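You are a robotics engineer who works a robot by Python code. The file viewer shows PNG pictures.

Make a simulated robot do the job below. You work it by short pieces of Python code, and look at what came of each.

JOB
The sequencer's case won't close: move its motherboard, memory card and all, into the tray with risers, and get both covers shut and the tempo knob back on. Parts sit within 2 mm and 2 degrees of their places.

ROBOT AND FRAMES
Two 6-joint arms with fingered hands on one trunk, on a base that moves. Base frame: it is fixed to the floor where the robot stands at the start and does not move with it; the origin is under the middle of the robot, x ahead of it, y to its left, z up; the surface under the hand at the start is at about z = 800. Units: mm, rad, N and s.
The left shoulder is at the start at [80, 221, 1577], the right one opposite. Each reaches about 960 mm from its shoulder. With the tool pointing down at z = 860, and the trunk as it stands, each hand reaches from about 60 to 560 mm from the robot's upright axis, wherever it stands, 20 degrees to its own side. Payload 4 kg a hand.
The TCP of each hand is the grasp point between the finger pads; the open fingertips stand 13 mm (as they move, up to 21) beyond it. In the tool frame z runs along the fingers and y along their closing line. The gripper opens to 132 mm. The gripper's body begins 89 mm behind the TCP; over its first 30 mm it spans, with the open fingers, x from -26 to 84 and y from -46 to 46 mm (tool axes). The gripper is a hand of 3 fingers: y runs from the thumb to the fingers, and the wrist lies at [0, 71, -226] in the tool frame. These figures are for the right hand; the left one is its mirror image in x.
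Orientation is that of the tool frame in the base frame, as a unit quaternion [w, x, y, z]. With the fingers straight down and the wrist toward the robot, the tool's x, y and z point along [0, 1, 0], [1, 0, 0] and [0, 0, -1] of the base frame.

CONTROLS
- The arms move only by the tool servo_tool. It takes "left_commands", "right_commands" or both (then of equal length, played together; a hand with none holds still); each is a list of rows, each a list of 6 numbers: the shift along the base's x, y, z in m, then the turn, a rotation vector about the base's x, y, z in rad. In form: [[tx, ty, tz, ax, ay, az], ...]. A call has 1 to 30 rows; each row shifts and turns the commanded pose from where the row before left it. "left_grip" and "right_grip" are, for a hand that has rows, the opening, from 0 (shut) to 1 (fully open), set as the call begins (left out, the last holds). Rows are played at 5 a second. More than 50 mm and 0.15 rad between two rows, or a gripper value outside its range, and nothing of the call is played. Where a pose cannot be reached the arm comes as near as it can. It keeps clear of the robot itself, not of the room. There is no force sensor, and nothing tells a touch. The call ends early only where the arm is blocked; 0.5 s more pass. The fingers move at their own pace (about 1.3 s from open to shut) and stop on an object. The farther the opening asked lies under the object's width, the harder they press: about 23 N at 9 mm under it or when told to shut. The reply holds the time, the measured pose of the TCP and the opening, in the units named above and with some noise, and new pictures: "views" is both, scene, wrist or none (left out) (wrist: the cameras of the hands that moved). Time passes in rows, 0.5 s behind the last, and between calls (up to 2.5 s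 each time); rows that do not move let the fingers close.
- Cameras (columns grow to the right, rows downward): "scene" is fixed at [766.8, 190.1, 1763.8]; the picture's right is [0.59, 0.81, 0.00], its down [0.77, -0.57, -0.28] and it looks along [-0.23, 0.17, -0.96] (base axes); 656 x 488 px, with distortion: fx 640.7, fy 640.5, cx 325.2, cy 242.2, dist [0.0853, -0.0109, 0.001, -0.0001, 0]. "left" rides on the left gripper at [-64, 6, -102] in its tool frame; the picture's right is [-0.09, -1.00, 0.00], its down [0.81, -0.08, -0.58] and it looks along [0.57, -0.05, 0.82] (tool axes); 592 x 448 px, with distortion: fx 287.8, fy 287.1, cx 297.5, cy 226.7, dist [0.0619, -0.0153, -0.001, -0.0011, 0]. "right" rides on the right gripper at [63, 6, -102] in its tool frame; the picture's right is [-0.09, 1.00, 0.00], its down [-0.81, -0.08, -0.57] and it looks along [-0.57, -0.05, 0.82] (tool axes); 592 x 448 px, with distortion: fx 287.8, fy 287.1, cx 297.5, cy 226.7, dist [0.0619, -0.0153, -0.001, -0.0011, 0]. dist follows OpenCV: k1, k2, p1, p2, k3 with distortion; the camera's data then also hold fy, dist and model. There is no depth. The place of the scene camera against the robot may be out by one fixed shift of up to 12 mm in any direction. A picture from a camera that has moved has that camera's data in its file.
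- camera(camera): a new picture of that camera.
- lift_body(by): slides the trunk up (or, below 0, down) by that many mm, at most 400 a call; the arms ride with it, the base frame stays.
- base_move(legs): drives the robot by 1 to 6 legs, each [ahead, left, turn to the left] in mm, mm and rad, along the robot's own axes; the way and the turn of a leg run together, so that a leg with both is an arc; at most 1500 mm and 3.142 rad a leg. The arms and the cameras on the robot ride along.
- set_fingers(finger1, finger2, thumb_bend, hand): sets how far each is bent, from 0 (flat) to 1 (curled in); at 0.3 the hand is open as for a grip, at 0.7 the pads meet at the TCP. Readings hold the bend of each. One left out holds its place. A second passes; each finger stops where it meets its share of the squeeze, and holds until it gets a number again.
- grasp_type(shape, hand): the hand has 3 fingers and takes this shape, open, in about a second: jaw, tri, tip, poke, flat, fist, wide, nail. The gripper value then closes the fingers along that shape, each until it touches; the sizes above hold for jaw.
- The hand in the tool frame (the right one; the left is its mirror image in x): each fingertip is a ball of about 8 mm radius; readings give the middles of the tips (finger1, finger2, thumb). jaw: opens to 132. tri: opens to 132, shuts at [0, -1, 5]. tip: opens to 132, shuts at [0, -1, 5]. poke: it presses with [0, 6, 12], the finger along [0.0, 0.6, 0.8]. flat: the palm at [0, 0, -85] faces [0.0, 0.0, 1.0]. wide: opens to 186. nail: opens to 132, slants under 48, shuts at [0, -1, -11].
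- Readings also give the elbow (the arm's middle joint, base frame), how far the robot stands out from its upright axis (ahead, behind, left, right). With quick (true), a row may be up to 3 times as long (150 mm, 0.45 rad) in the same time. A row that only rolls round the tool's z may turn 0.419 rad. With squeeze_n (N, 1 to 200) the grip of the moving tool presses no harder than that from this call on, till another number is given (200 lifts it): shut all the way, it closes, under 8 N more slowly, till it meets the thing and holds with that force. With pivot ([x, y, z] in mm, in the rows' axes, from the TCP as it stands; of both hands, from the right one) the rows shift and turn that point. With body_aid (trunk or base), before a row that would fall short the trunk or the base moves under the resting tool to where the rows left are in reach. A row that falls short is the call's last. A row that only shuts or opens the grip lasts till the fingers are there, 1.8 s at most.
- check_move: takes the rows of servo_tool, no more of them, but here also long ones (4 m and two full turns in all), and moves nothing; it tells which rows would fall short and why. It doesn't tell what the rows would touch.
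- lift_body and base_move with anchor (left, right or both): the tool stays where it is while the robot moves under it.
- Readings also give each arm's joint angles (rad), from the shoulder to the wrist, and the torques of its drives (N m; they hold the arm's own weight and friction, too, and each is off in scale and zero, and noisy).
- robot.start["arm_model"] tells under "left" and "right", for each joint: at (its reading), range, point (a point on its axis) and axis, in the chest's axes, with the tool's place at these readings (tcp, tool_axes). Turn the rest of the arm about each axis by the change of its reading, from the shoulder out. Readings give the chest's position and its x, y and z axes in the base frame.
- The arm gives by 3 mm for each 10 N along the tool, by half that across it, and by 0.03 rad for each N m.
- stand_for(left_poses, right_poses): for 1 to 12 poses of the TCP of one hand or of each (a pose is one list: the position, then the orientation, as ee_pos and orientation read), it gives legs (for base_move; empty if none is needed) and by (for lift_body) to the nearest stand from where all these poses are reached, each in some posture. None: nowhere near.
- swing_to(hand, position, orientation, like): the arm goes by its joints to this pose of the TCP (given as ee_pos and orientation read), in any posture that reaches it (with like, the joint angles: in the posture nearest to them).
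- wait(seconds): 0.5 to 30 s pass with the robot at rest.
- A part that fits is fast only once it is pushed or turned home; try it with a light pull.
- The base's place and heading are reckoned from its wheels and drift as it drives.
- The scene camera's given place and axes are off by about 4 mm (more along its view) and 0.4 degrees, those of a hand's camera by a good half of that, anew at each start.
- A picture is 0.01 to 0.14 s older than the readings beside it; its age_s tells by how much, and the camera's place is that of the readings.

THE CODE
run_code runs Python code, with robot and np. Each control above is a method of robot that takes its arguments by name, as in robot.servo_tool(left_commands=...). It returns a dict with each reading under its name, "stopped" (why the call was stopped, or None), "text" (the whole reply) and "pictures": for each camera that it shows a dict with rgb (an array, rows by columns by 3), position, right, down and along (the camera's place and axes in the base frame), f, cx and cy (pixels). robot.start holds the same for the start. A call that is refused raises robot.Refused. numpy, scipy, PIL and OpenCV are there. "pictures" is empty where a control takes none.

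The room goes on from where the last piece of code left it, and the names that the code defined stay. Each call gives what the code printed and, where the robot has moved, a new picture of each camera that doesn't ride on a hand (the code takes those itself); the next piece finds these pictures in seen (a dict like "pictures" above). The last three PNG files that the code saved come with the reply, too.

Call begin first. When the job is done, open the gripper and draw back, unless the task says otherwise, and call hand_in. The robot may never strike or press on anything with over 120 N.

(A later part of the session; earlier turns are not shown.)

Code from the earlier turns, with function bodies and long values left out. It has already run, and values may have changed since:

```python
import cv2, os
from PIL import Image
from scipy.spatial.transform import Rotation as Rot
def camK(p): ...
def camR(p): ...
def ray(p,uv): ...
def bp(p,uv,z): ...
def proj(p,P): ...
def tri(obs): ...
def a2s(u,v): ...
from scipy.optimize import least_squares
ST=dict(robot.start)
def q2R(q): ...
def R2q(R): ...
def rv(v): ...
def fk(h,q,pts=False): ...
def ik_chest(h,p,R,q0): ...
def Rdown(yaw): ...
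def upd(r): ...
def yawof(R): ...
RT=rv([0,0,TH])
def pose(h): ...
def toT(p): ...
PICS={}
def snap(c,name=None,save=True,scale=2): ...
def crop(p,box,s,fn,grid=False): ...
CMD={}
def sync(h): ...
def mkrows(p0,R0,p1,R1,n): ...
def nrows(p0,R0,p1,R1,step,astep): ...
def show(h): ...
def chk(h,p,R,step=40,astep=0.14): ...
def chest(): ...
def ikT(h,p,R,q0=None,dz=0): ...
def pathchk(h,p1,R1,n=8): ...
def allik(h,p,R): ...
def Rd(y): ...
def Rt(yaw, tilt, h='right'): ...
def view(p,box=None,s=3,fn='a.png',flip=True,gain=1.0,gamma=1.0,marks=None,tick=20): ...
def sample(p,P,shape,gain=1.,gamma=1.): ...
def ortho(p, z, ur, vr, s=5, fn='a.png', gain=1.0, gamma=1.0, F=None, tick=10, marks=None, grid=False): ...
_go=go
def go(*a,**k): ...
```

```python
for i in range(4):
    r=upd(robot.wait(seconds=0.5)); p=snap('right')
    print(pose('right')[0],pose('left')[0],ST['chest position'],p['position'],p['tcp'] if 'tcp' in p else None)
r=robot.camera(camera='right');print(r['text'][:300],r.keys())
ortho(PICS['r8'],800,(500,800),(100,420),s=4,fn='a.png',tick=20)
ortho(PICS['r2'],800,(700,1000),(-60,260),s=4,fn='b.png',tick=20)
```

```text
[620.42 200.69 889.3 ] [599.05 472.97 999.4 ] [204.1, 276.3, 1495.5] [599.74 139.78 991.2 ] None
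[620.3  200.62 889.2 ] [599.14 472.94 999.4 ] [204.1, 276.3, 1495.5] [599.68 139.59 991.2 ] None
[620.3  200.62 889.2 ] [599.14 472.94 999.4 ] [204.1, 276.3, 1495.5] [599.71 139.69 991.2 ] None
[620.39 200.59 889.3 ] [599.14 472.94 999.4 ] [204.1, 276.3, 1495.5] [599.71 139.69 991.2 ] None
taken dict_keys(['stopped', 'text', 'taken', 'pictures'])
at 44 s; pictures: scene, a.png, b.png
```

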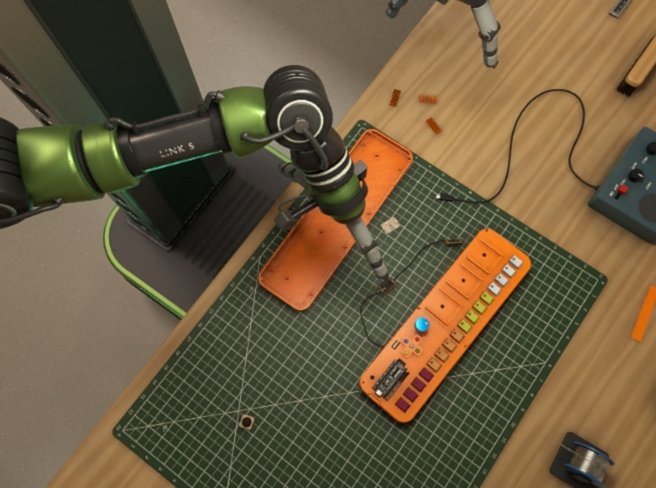

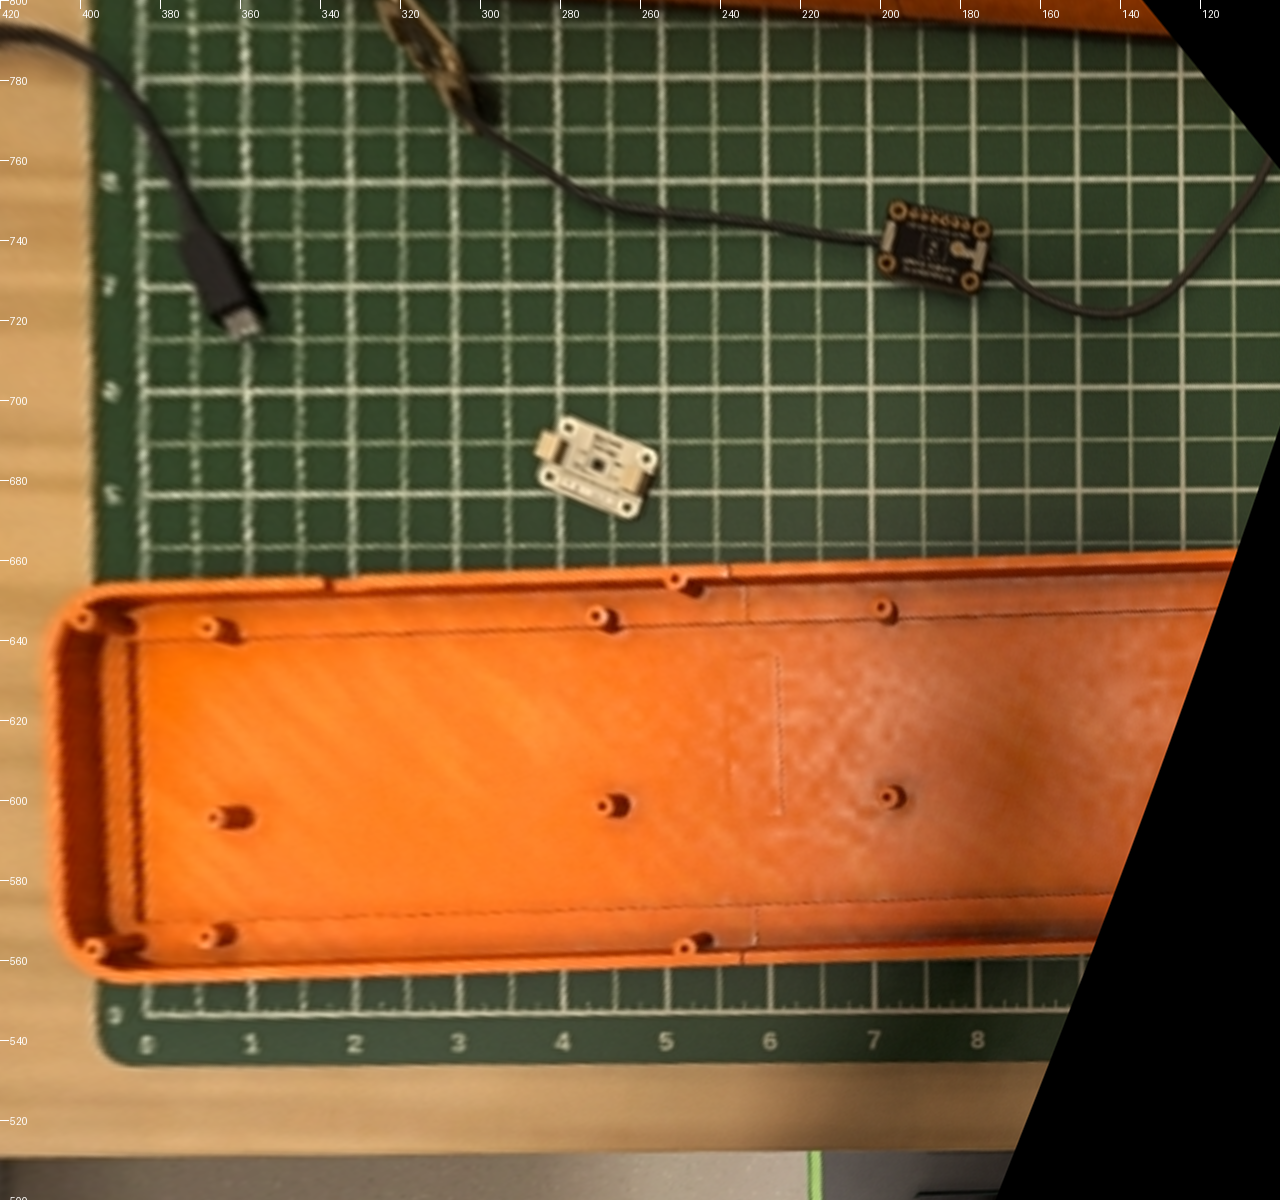

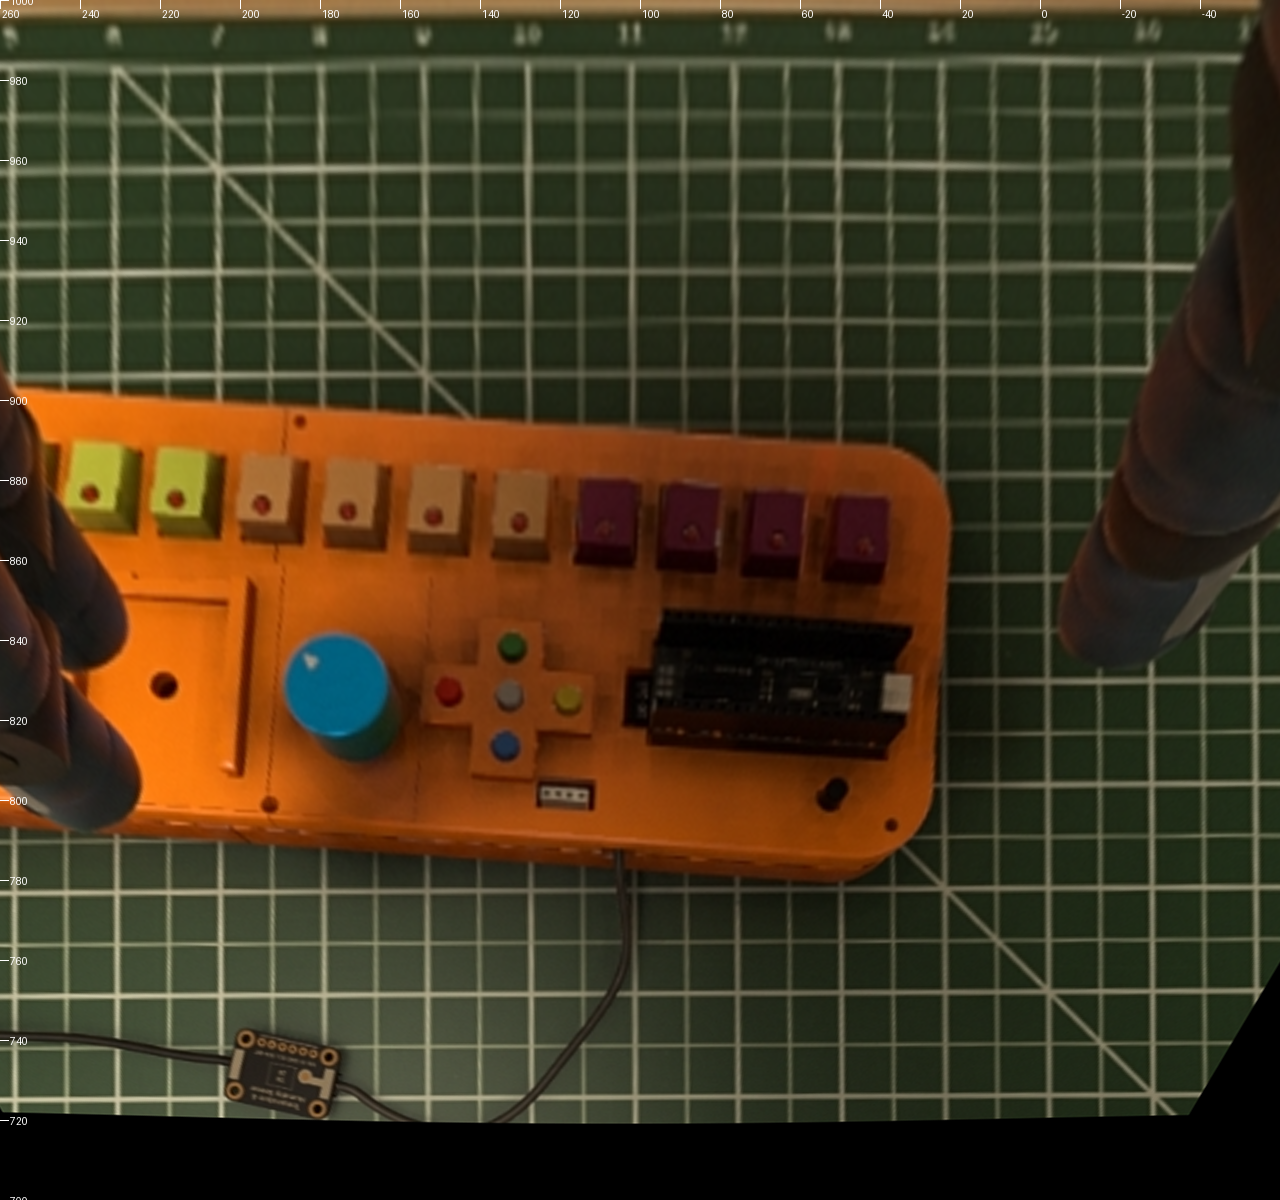

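```python
def look(h,name,w=1.0):
    upd(robot.wait(seconds=w))
    p=snap(h,name,save=False); p['tcp'],p['R']=pose(h); p['hand']=h
    return p
look('right','c0')
L=[([600,310,900],Rt(120,0)),([620,300,880],Rt(90,20)),([620,140,880],Rt(90,20)),([700,230,960],Rt(110,-20)),([830,260,910],Rt(100,-10)),([830,110,910],Rt(120,-20)),([830,110,900],Rt(165,-15)),([830,240,910],Rt(175,-15)),([680,-60,880],Rt(140,0))]
for i,(p,R) in enumerate(L):
    try:
        go('right',p,R,quiet=True); look('right','c%d'%(i+1))
    except Exception as e: print(i,str(e)[:300])
ims=[np.rot90(PICS[k]['rgb'],2) for k in ['c%d'%i for i in range(10)] if k in PICS]
while len(ims)%3: ims.append(ims[0]*0)
Image.fromarray(np.vstack([np.hstack(ims[i:i+3]) for i in range(0,len(ims),3)])).save('a.png')
```

```text
1 right hand would fall short: row 2, 4, 6 (row 2: joint 5 at its end (1 is at the shoulder); short by 1.0 mm and 0.052 rad; the last pose is in reach with the trunk moved by 50.0 mm; with body_aid the robot looks for a place from which the rows are in reach)
right fingertips at the last pose, as now 
3 right hand would fall short: row 3, 4, 5, 6, 7 (row 3: joint 5 at its end (1 is at the shoulder); short by 21.0 mm and 0.105 rad; no clear posture reaches the last pose from here; it does with the base 0.0 mm ahead and 200.0 to the left; it does with the tool turned by [0.506, -0.087, -0.122] rad ab
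right pos [830.65 257.77 907.1 ] yaw 100.2 z [-0.17 -0.03 -0.98] w 186.1 q [-0.586, 0.733, 0.0, 0.616, -0.567, -1.791, -1.196]
  err [ 0.65 -2.23 -2.9 ]
right pos [833.49 110.15 909.  ] yaw 120.0 z [-0.3  -0.17 -0.94] w 186.1 q [-0.393, 0.49, 0.0, 1.014, -0.738, -1.719, -1.836]
  err [ 3.49  0.15 -1.  ]
right pos [831.87 242.3  908.7 ] yaw 174.9 z [-0.03 -0.26 -0.96] w 186.1 q [-0.646, 0.377, 0.0, 1.204, -0.67, -1.25, -2.367]
  err [ 1.87  2.3  -1.3 ]
right pos [683.8  -57.32 882.  ] yaw 139.9 z [-0.    0.01 -1.  ] w 186.1 q [0.019, -0.309, 0.0, 1.932, -0.482, -1.11, -2.327]
  err [3.8  2.68 2.  ]
at 65 s; pictures: scene, a.png
```

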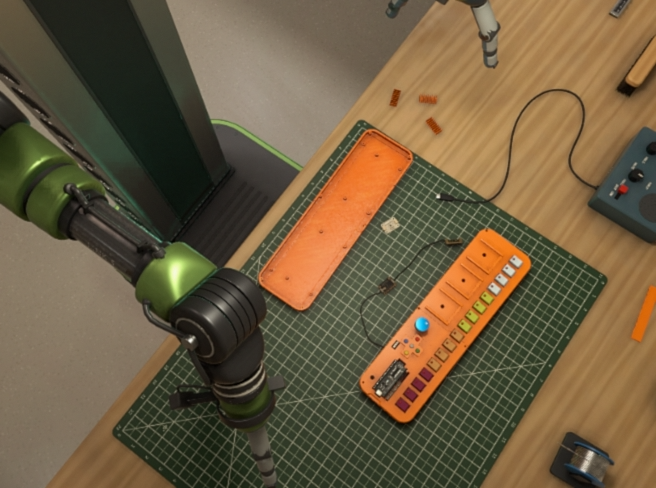

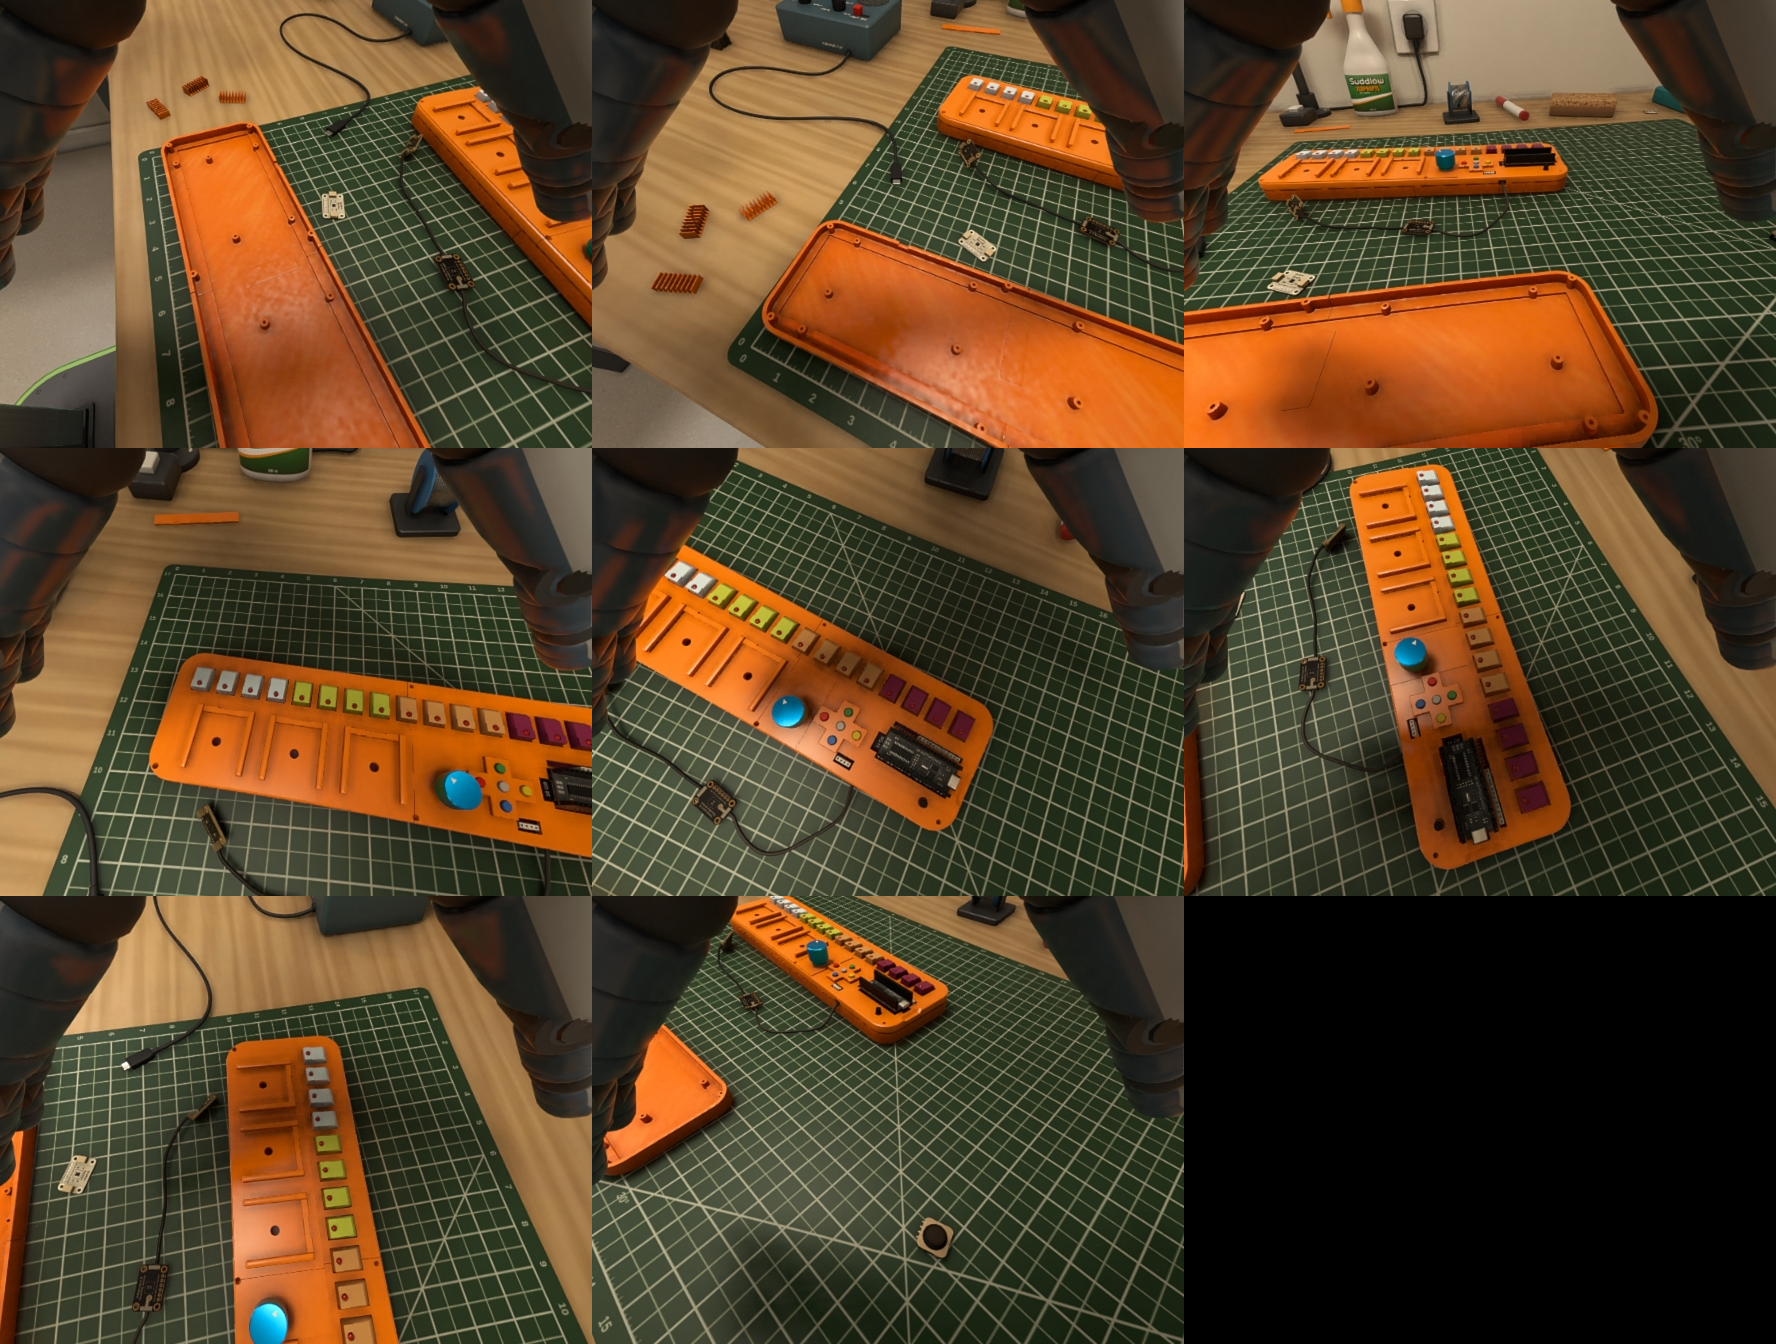

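```python
go('right',[620,-60,980],Rt(150,0),quiet=True)
upd(robot.grasp_type(shape='wide',hand='left'))
sync('left')
def Rl(y,t): return Rt(y,t,'left')
L=[([610,380,930],Rl(200,0)),([610,280,900],Rl(200,-15)),([620,300,885],Rl(250,10)),([620,150,910],Rl(215,-10)),([800,220,920],Rl(230,-15)),([830,320,910],Rl(200,-10)),([835,340,900],Rl(205,15)),([840,335,862],Rl(205,33))]
for i,(p,R) in enumerate(L):
    try:
        go('left',p,R,quiet=True); look('left','d%d'%i)
    except Exception as e: print(i,str(e)[:300])
def sheet(keys,fn='a.png',n=3):
    ims=[np.rot90(PICS[k]['rgb'],2) for k in keys if k in PICS]
    while len(ims)%n: ims.append(ims[0]*0)
    Image.fromarray(np.vstack([np.hstack(ims[i:i+n]) for i in range(0,len(ims),n)])).save(fn)
sheet(['d%d'%i for i in range(9)])
```

```text
0 left hand would fall short: row 1, 2, 3, 4 (row 1: joint 6 at its end (1 is at the shoulder); short by 17.0 mm and 0.052 rad; another posture of the arm reaches the last pose; with body_aid the robot looks for a place from which the rows are in reach)
left fingertips at the last pose, as now bent (b
1 left hand would fall short: row 1, 2, 3, 4, 5, 6, 7 (row 1: joint 6 at its end (1 is at the shoulder); short by 19.0 mm and 0.035 rad; another posture of the arm reaches the last pose; with body_aid the robot looks for a place from which the rows are in reach)
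left fingertips at the last pose, as no
2 left hand would fall short: row 1, 2, 3, 4, 5, 6, 7, 8, 9, 10, 11 (row 1: joint 6 at its end (1 is at the shoulder); short by 11.0 mm and 0.052 rad; another posture of the arm reaches the last pose; with body_aid the robot looks for a place from which the rows are in reach)
left fingertips at the la
3 left hand would fall short: row 1, 2, 3, 4, 5, 6, 7, 8, 9, 10 (row 1: joint 6 at its end (1 is at the shoulder); short by 22.0 mm and 0.035 rad; another posture of the arm reaches the last pose; with body_aid the robot looks for a place from which the rows are in reach)
left fingertips at the last p
4 left hand would fall short: row 1, 2, 3, 4, 5, 6, 7, 8, 9, 10 (row 1: joint 6 at its end (1 is at the shoulder); short by 23.0 mm and 0.07 rad; another posture of the arm reaches the last pose; with body_aid the robot looks for a place from which the rows are in reach)
left fingertips at the last po
5 left hand would fall short: row 1, 2, 3, 4, 5, 6, 7, 8, 9 (row 1: joint 6 at its end (1 is at the shoulder); short by 15.0 mm and 0.017 rad; another posture of the arm reaches the last pose; with body_aid the robot looks for a place from which the rows are in reach)
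left fingertips at the last pose,
6 left hand would fall short: row 1, 2, 3, 4, 5, 6, 7, 8, 9 (row 1: joint 6 at its end (1 is at the shoulder); short by 10.0 mm and 0.017 rad; another posture of the arm reaches the last pose; with body_aid the robot looks for a place from which the rows are in reach)
left fingertips at the last pose,
7 left hand would fall short: row 2, 3, 4, 5, 6, 7, 8, 9 (row 2: joint 6 at its end (1 is at the shoulder); short by 35.0 mm and 0.087 rad; another posture of the arm reaches the last pose; with body_aid the robot looks for a place from which the rows are in reach)
left fingertips at the last pose, as
Traceback (most recent call last):
  File "code18", line 15, in <module>
    sheet(['d%d'%i for i in range(9)])
    ~~~~~^^^^^^^^^^^^^^^^^^^^^^^^^^^^^
  File "code18", line 14, in sheet
    Image.fromarray(np.vstack([np.hstack(ims[i:i+n]) for i in range(0,len(ims),n)])).save(fn)
                    ~~~~~~~~~^^^^^^^^^^^^^^^^^^^^^^^^^^^^^^^^^^^^^^^^^^^^^^^^^^^^^^
ValueError: need at least one array to concatenate
at 67 s; pictures: scene
```

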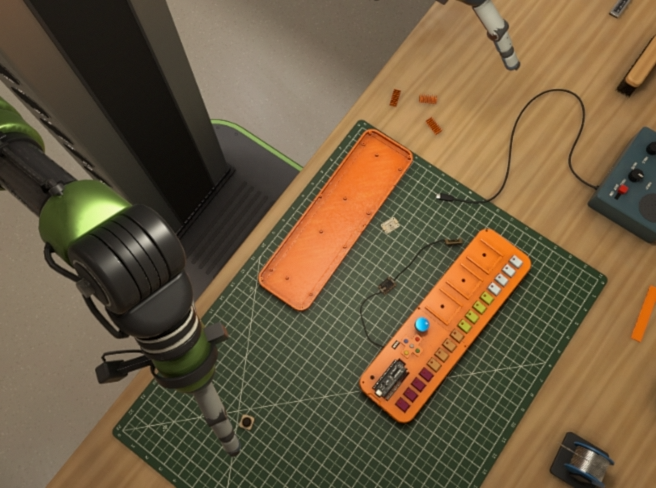

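```python
def swing(h,p,R,like=None):
    if like is None: like=allik(h,p,R)[0][1]
    r=upd(robot.swing_to(hand=h,position=[float(x) for x in RT@np.array(p,float)],orientation=R2q(RT@R),like=[float(x) for x in like]))
    upd(robot.wait(seconds=1.0)); CMD[h]=(np.array(p,float),R); show(h); print('  err',pose(h)[0]-CMD[h][0])
go('left',[640,480,1030],quiet=True)
print(allik('left',[660,400,1030],Rl(205,0)))
s=[q for m,q in allik('left',[660,400,1030],Rl(205,0)) if q[5]<0][0]
swing('left',[660,400,1030],Rl(205,0),s)
for i,(p,R) in enumerate(L):
    try:
        go('left',p,R,quiet=True); look('left','d%d'%i)
    except Exception as e: print(i,str(e)[:300])
sheet(['d%d'%i for i in range(9)])
```

```text
[(np.float64(0.2244953867231927), array([-0.24, -0.28,  0.  ,  2.34, -0.4 , -1.48, -2.58])), (np.float64(0.11711956467978801), array([-0.24, -0.28,  0.  ,  2.34,  2.75,  1.48,  0.56]))]
left pos [ 661.04  399.97 1028.6 ] yaw -154.8 z [-0. -0. -1.] w 186.3 q [-0.253, -0.279, 0.0, 2.349, -0.407, -1.492, -2.566]
  err [ 1.04 -0.03 -1.4 ]
left pos [612.6  377.85 929.4 ] yaw -160.0 z [-0. -0. -1.] w 186.3 q [-0.382, -0.468, 0.0, 2.185, -0.463, -1.189, -2.381]
  err [ 2.6  -2.15 -0.6 ]
left pos [803.15 219.55 917.9 ] yaw -130.0 z [-0.2   0.16 -0.97] w 186.3 q [-0.611, 0.449, 0.0, 1.124, -0.728, -1.691, -1.827]
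  err [ 3.15 -0.45 -2.1 ]
at 97 s; pictures: scene, a.png
```

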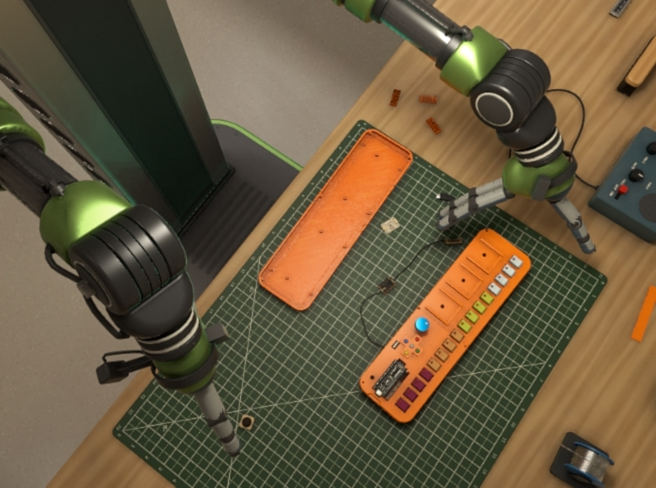

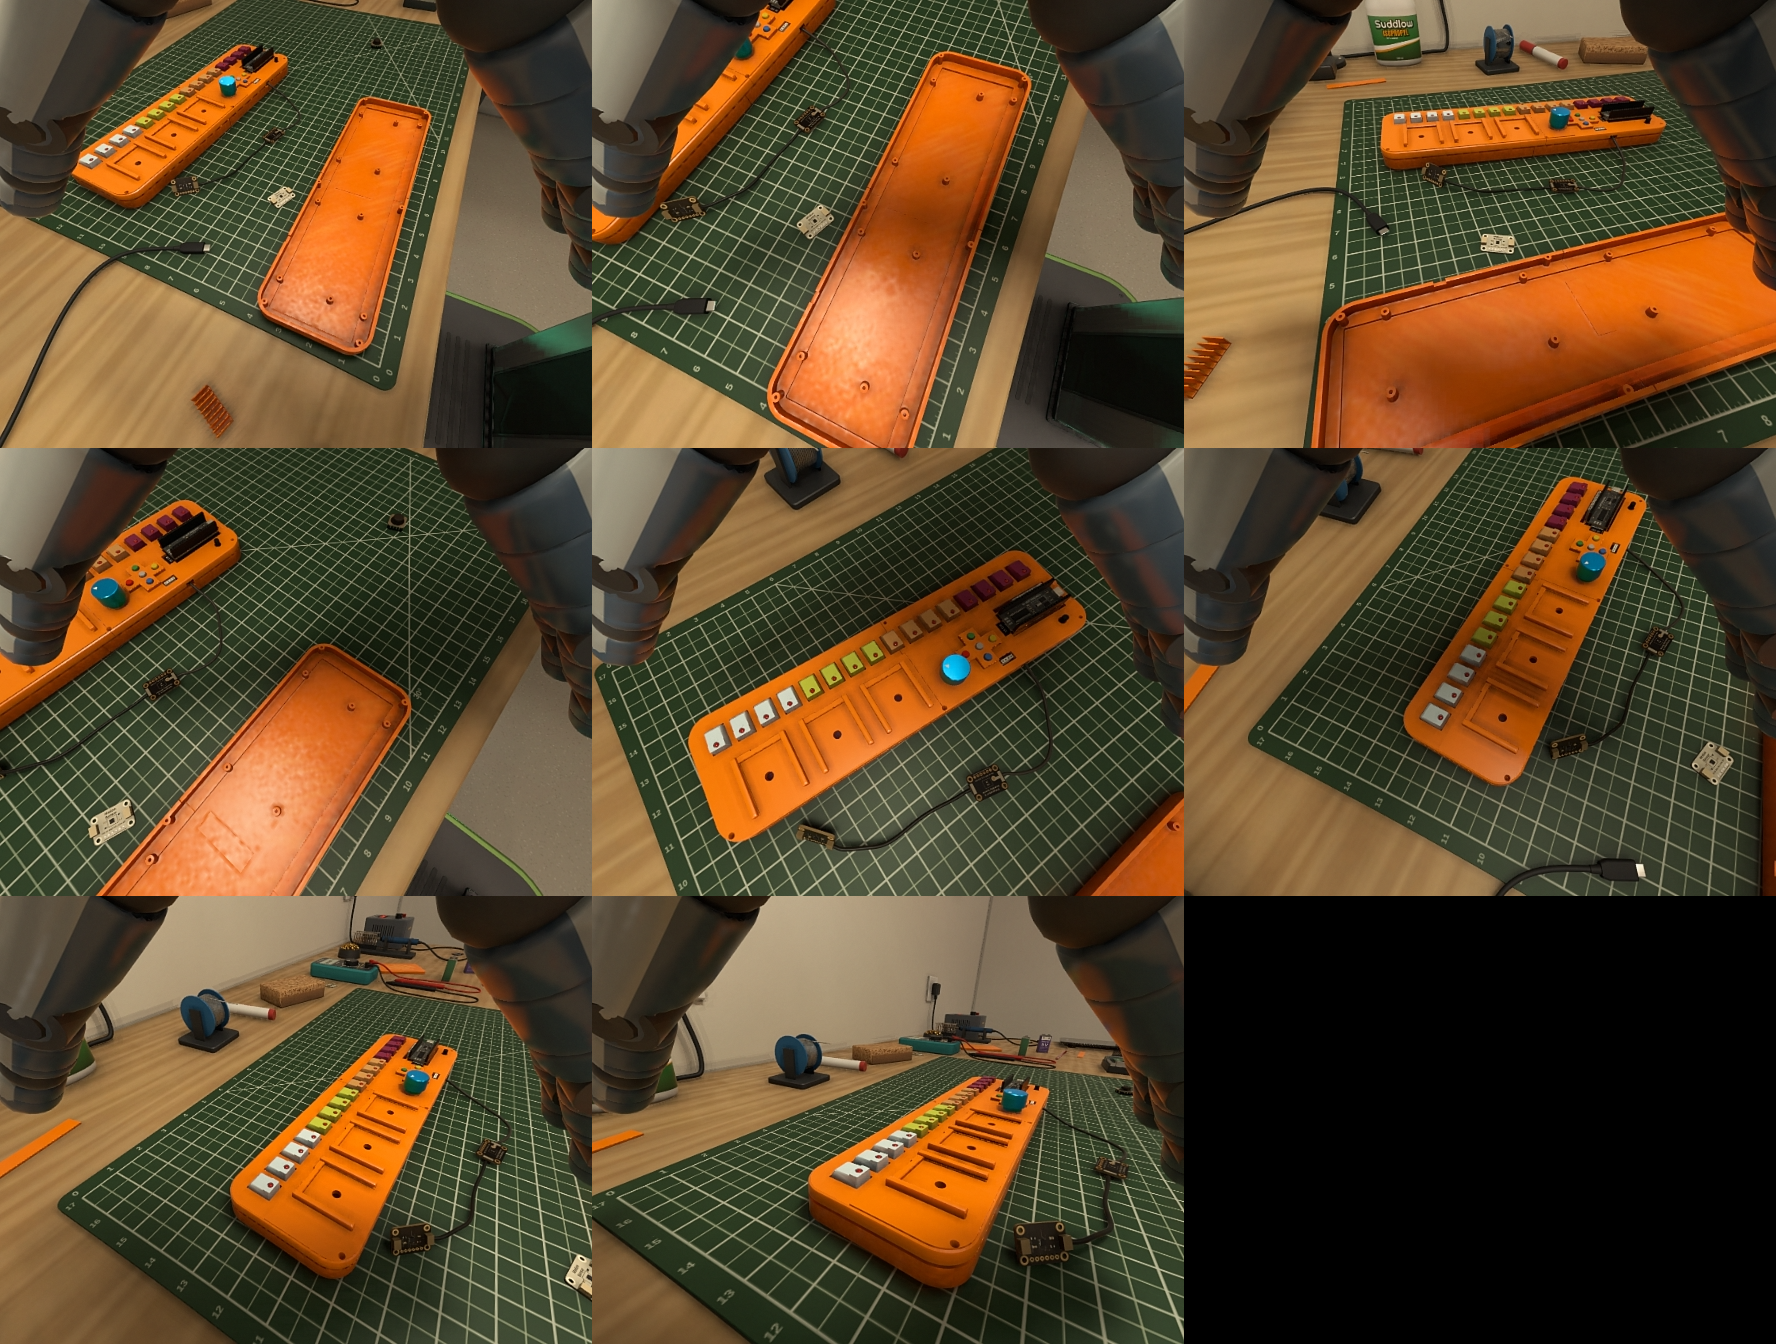

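```python
go('left',d=[0,0,90],quiet=True); go('left',[760,400,980],Rl(205,0),quiet=True)
G=12.7
MAT=dict(o=np.array([547.5,379.5,803.]),R=rv([0,0,0.006]))
def nodes(): 
    I,J=np.meshgrid(np.arange(1,34),np.arange(1,46),indexing='ij')
    return np.c_[I.ravel()*G,-J.ravel()*G,np.zeros(I.size)]
NODES=nodes()
def detect(p,M,half=5.,maxd=330):
    W=NODES@M['R'].T+M['o'];uv=proj(p,W);H,Wd=p['rgb'].shape[:2]
    dv=W-p['position'];dist=np.linalg.norm(dv,axis=1)
    ok=(dv@p['along']>.55*dist)&(uv[:,0]>8)&(uv[:,0]<Wd-8)&(uv[:,1]>8)&(uv[:,1]<H-8)&(dist*dist/np.abs(dv[:,2])<maxd*1.6)&(dist<maxd)
    t=np.arange(-half,half+.01,.25);A,B=np.meshgrid(t,t,indexing='ij');loc=np.c_[A.ravel(),B.ravel(),np.zeros(A.size)]
    img=p['rgb'].astype(np.float32);out=[]
    for n in NODES[ok]:
        q=proj(p,(loc+n)@M['R'].T+M['o']).astype(np.float32).reshape(A.shape+(2,))
        if q[...,0].min()<0 or q[...,0].max()>Wd-1 or q[...,1].min()<0 or q[...,1].max()>H-1: continue
        a=cv2.remap(img,q[...,0],q[...,1],cv2.INTER_LINEAR)
        if ((a[...,1]-a[...,0])>1).mean()<.7 or ((a[...,0]-a[...,1])>14).mean()>.01: continue
        g=a[...,0]+a[...,1];res=[]
        for ax in(1,0):
            pr=np.mean(g,axis=ax);pr=pr-np.median(pr);k=pr.argmax()
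            if pr[k]<15 or k<3 or k>len(t)-4: break
            w=np.clip(pr-.35*pr[k],0,None)*(np.abs(t-t[k])<2.1)
            if (np.clip(pr-.35*pr[k],0,None).sum()-w.sum())>.15*w.sum(): break
            res.append((w*t).sum()/w.sum())
        if len(res)<2: continue
        out.append(np.r_[n,proj(p,(n+[res[0],res[1],0])@M['R'].T+M['o'])[0]])
    return np.array(out).reshape(-1,5)
def withpose(p,pos,Rc):
    q=dict(p);q['position']=np.array(pos);q['right'],q['down'],q['along']=Rc;return q
def pnp(p,M,D,prior=None):
    W=D[:,:3]@M['R'].T+M['o'];R0=camR(p)
    U,_,V=np.linalg.svd(R0);R0=U@V
    def mk(x): return withpose(p,p['position']+x[:3],R0@rv(x[3:]/200).T)
    def f(x):
        r=(proj(mk(x),W)-D[:,3:]).ravel()
        return r if prior is None else np.r_[r,x*prior]
    s=least_squares(f,np.zeros(6),loss='soft_l1',f_scale=.3)
    return mk(s.x),s.x,np.median(np.abs(s.fun))
DET={}
for k in [k for k in PICS if k[0] in 'cd']:
    p=PICS[k];D=detect(p,MAT);q,x,e=pnp(p,MAT,D);D=detect(q,MAT);q,x,e=pnp(p,MAT,D);DET[k]=D
    print(k,len(D),x,round(e,3))
```

```text
c0 157 [ 0.78  1.67 -0.74 -0.16  0.46  0.18] 0.052
c1 147 [ 2.49  0.13  0.3   0.17  0.27 -0.01] 0.045
c3 169 [ 1.2  -0.53  1.19 -0.19  0.07  0.05] 0.093
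c5 159 [ 0.99 -2.72 -0.32  0.23  0.19  0.15] 0.077
c6 339 [ 0.02 -1.06 -1.33  0.75  0.27  0.05] 0.06
c7 264 [ 2.06  0.14 -0.23  0.31  0.58 -0.15] 0.071
c8 217 [ 0.82 -1.36 -0.67 -0.14  0.49  0.03] 0.069
c9 407 [-1.61 -0.08  0.22 -0.05  0.34 -0.09] 0.066
d0 88 [ 3.09  2.75  1.63 -0.94 -0.44 -0.93] 0.032
d1 187 [ 2.42  1.12  1.8  -0.77 -0.3  -1.3 ] 0.047
d2 129 [ 0.56  1.77  2.28 -0.29 -1.02 -1.52] 0.067
d3 293 [ 0.5   0.88  1.66 -0.47 -0.16 -1.52] 0.048
d4 285 [ 1.57  0.07  1.95 -0.59 -0.38 -1.01] 0.052
d5 251 [ 1.82  0.82  2.   -0.59 -0.2  -1.22] 0.056
d6 170 [ 2.66 -0.02  1.4  -0.7  -0.49 -1.29] 0.061
d7 83 [ 2.39  0.02 -0.14 -0.63 -0.32 -1.21] 0.054
at 101 s; pictures: scene
```

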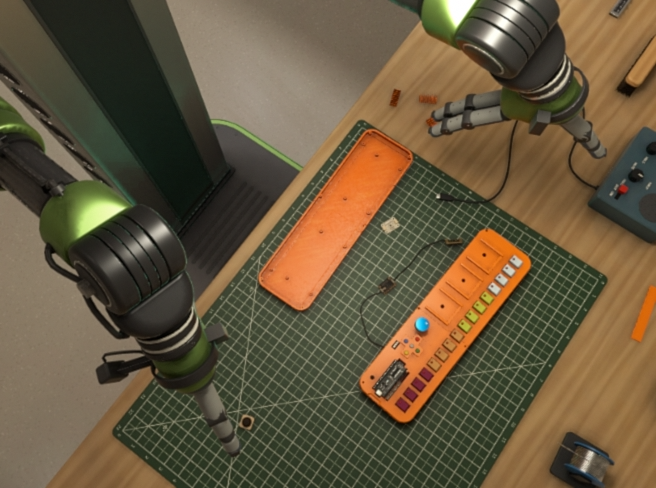

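```python
def orth(R):
    U,_,V=np.linalg.svd(R);return U@V
keys=list(DET)
PN={}
for k in keys:
    q,x,e=pnp(PICS[k],MAT,DET[k]); PN[k]=(MAT['R'].T@(q['position']-MAT['o']),camR(q)@MAT['R'])
def corr(p,x):
    R=orth(camR(p));return withpose(p,p['position']+R.T@x[:3],rv(x[3:]/200).T@R)
def f(x,sc=False):
    o=MAT['o']+x[12:15];Rm=rv([0,0,x[15]/200])@MAT['R'];r=[]
    for k in keys:
        q=corr(PICS[k],x[:6] if PICS[k]['hand']=='right' else x[6:12])
        pm,Rc=PN[k]
        r+=list(q['position']-(o+Rm@pm*(1+x[16]/100*sc)))+list(Rot.from_matrix(camR(q).T@(Rc@Rm.T)).as_rotvec()*200)
    return np.r_[r,x[:12]*.05]
for sc in(True,False):
    s=least_squares(f,np.zeros(17),args=(sc,));print(s.x);print(np.abs(s.fun[:-12]).mean())
print(s.fun[:-12].reshape(-1,6))
```

```text
[-0.91  0.56  1.51  0.12  1.07 -1.16  1.44 -0.19 -1.16 -0.78  0.07 -0.21 -1.43 -0.56 -0.8   1.49  0.  ]
0.2999143514072247
[-0.91  0.56  1.52  0.12  1.07 -1.16  1.44 -0.19 -1.15 -0.78  0.07 -0.21 -1.42 -0.56 -0.8   1.49  0.  ]
0.2999623721104084
[[ 0.18 -0.57  0.63  0.12 -0.22 -0.11]
 [-0.18  0.19 -0.41 -0.03 -0.08  0.08]
 [-0.03  0.22 -0.82 -0.14  0.03 -0.  ]
 [ 0.73  0.65 -0.    0.24 -0.01 -0.15]
 [ 0.59 -0.82  0.84 -0.15  0.2  -0.15]
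 [-1.64 -0.94 -0.18 -0.24  0.04  0.11]
 [ 0.43  0.71  0.25  0.11  0.14 -0.07]
 [ 1.02  0.24 -0.34  0.12 -0.1   0.16]
 [-0.27 -1.14 -0.01  0.21  0.17 -0.34]
 [-0.45  0.22  0.03  0.06 -0.02  0.02]
 [-0.1   0.46 -0.83 -0.02  0.3   0.23]
 [ 0.13  0.77  0.11 -0.15 -0.32  0.24]
 [-0.85  0.29 -0.11  0.13 -0.25 -0.27]
 [ 0.48 -1.04 -0.23 -0.13 -0.1  -0.06]
 [-0.18  0.33 -0.05 -0.03  0.22  0.01]
 [ 0.13  0.43  1.12 -0.13  0.1  -0.1 ]]
at 101 s; pictures: none, as the robot has not moved
```

```python
x=s.x
HE={'right':x[:6].copy(),'left':x[6:12].copy()}
MAT=dict(o=MAT['o']+x[12:15],R=rv([0,0,x[15]/200])@MAT['R']);print(MAT)
# camera in tool frame (corrected)
CT={}
for h in HE:
    ks=[k for k in keys if PICS[k]['hand']==h];ps=[];Rs=[]
    for k in ks:
        q=corr(PICS[k],HE[h]);ps.append(PICS[k]['R'].T@(q['position']-PICS[k]['tcp']));Rs.append(camR(q)@PICS[k]['R'])
    CT[h]=(np.mean(ps,0),orth(np.mean(Rs,0)));print(h,CT[h],np.std(ps,0))
def refine(p,h):
    q=corr(p,HE[h]);n=0;e=0
    try:
        D=detect(q,MAT)
        if len(D)>=12:
            q1,x,e=pnp(q,MAT,D,prior=.05);D=detect(q1,MAT);q1,x,e=pnp(q,MAT,D,prior=.05);n=len(D)
            if np.abs(x).max()<6: q=q1
            else: print('refine rejected',x);n=0
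    except Exception as ex: print('refine',ex)
    q['n']=n;q['e']=e
    Rtool=camR(q).T@CT[h][1];q['Rv']=Rtool;q['tcpv']=q['position']-Rtool@CT[h][0]
    return q
RAW=dict(PICS)
for k in RAW:
    PICS[k]=refine(RAW[k],'right' if k[0] in 'rc' else 'left');print(k,PICS[k]['n'],round(PICS[k]['e'],3),PICS[k]['position']-RAW[k]['position'])
def look(h,name='tmp',w=1.0,quiet=False):
    if w: upd(robot.wait(seconds=w))
    p=snap(h); p['tcp'],p['R']=pose(h); p['hand']=h;RAW[name]=p
    q=refine(p,h);PICS[name]=q
    if not quiet: print(name,'n',q['n'],'tcp read',q['tcp'],'vis',q['tcpv'],'yaw %.2f/%.2f'%(yawof(q['R']),yawof(q['Rv'])),'w',ST[h+'_grip_width'])
    return q
ortho(PICS['d4'],826,(770,900),(20,360),s=5,fn='a.png')
ortho(PICS['d1'],815,(550,680),(60,390),s=5,fn='b.png')
```

```text
{'o': array([546.08, 378.94, 802.2 ]), 'R': array([[ 1.  , -0.01,  0.  ],
       [ 0.01,  1.  ,  0.  ],
       [ 0.  ,  0.  ,  1.  ]])}
right (array([  61.23,    4.69, -100.75]), array([[-0.08,  1.  , -0.  ],
       [-0.82, -0.07, -0.57],
       [-0.57, -0.05,  0.82]])) [0.75 1.1  1.  ]
left (array([ -64.94,    4.28, -102.29]), array([[-0.09, -1.  ,  0.  ],
       [ 0.81, -0.08, -0.58],
       [ 0.58, -0.05,  0.82]])) [0.77 0.67 0.69]
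r0 0 0 [ 0.99  1.27 -0.92]
l0 0 0 [1.33 0.97 0.83]
r1 282 0.051 [ 1.1   0.87 -1.54]
r2 249 0.075 [ 1.65  0.22 -1.23]
r3 41 0.085 [ 1.59 -1.25  0.59]
r4 0 0 [ 1.54 -1.03  0.1 ]
r5 22 0.07 [ 3.18 -0.89 -0.75]
r6 103 0.056 [ 1.69 -0.08 -0.77]
r7 187 0.058 [ 2.12  0.75 -0.38]
r8 159 0.049 [ 1.09  1.57 -1.55]
c0 157 0.05 [ 1.13  1.51 -1.54]
c1 147 0.044 [ 1.78 -0.45 -0.5 ]
c3 170 0.093 [ 1.51 -1.24  0.39]
c5 159 0.074 [ 0.49 -1.47 -1.12]
c6 339 0.059 [ 0.66  0.35 -2.13]
c7 264 0.071 [ 2.88  1.61 -1.03]
c8 217 0.068 [ 0.67  0.15 -1.47]
c9 407 0.065 [ 0.56  0.05 -0.58]
d0 88 0.033 [1.21 2.48 0.84]
d1 187 0.044 [1.49 0.9  1.  ]
d2 128 0.066 [-0.46  1.15  1.49]
d3 293 0.047 [0.53 0.65 0.87]
d4 285 0.051 [1.19 1.2  1.16]
d5 251 0.056 [0.53 2.24 1.2 ]
d6 170 0.059 [0.94 1.26 0.6 ]
d7 83 0.054 [ 0.58  1.26 -0.94]
at 101 s; pictures: a.png, b.png
```

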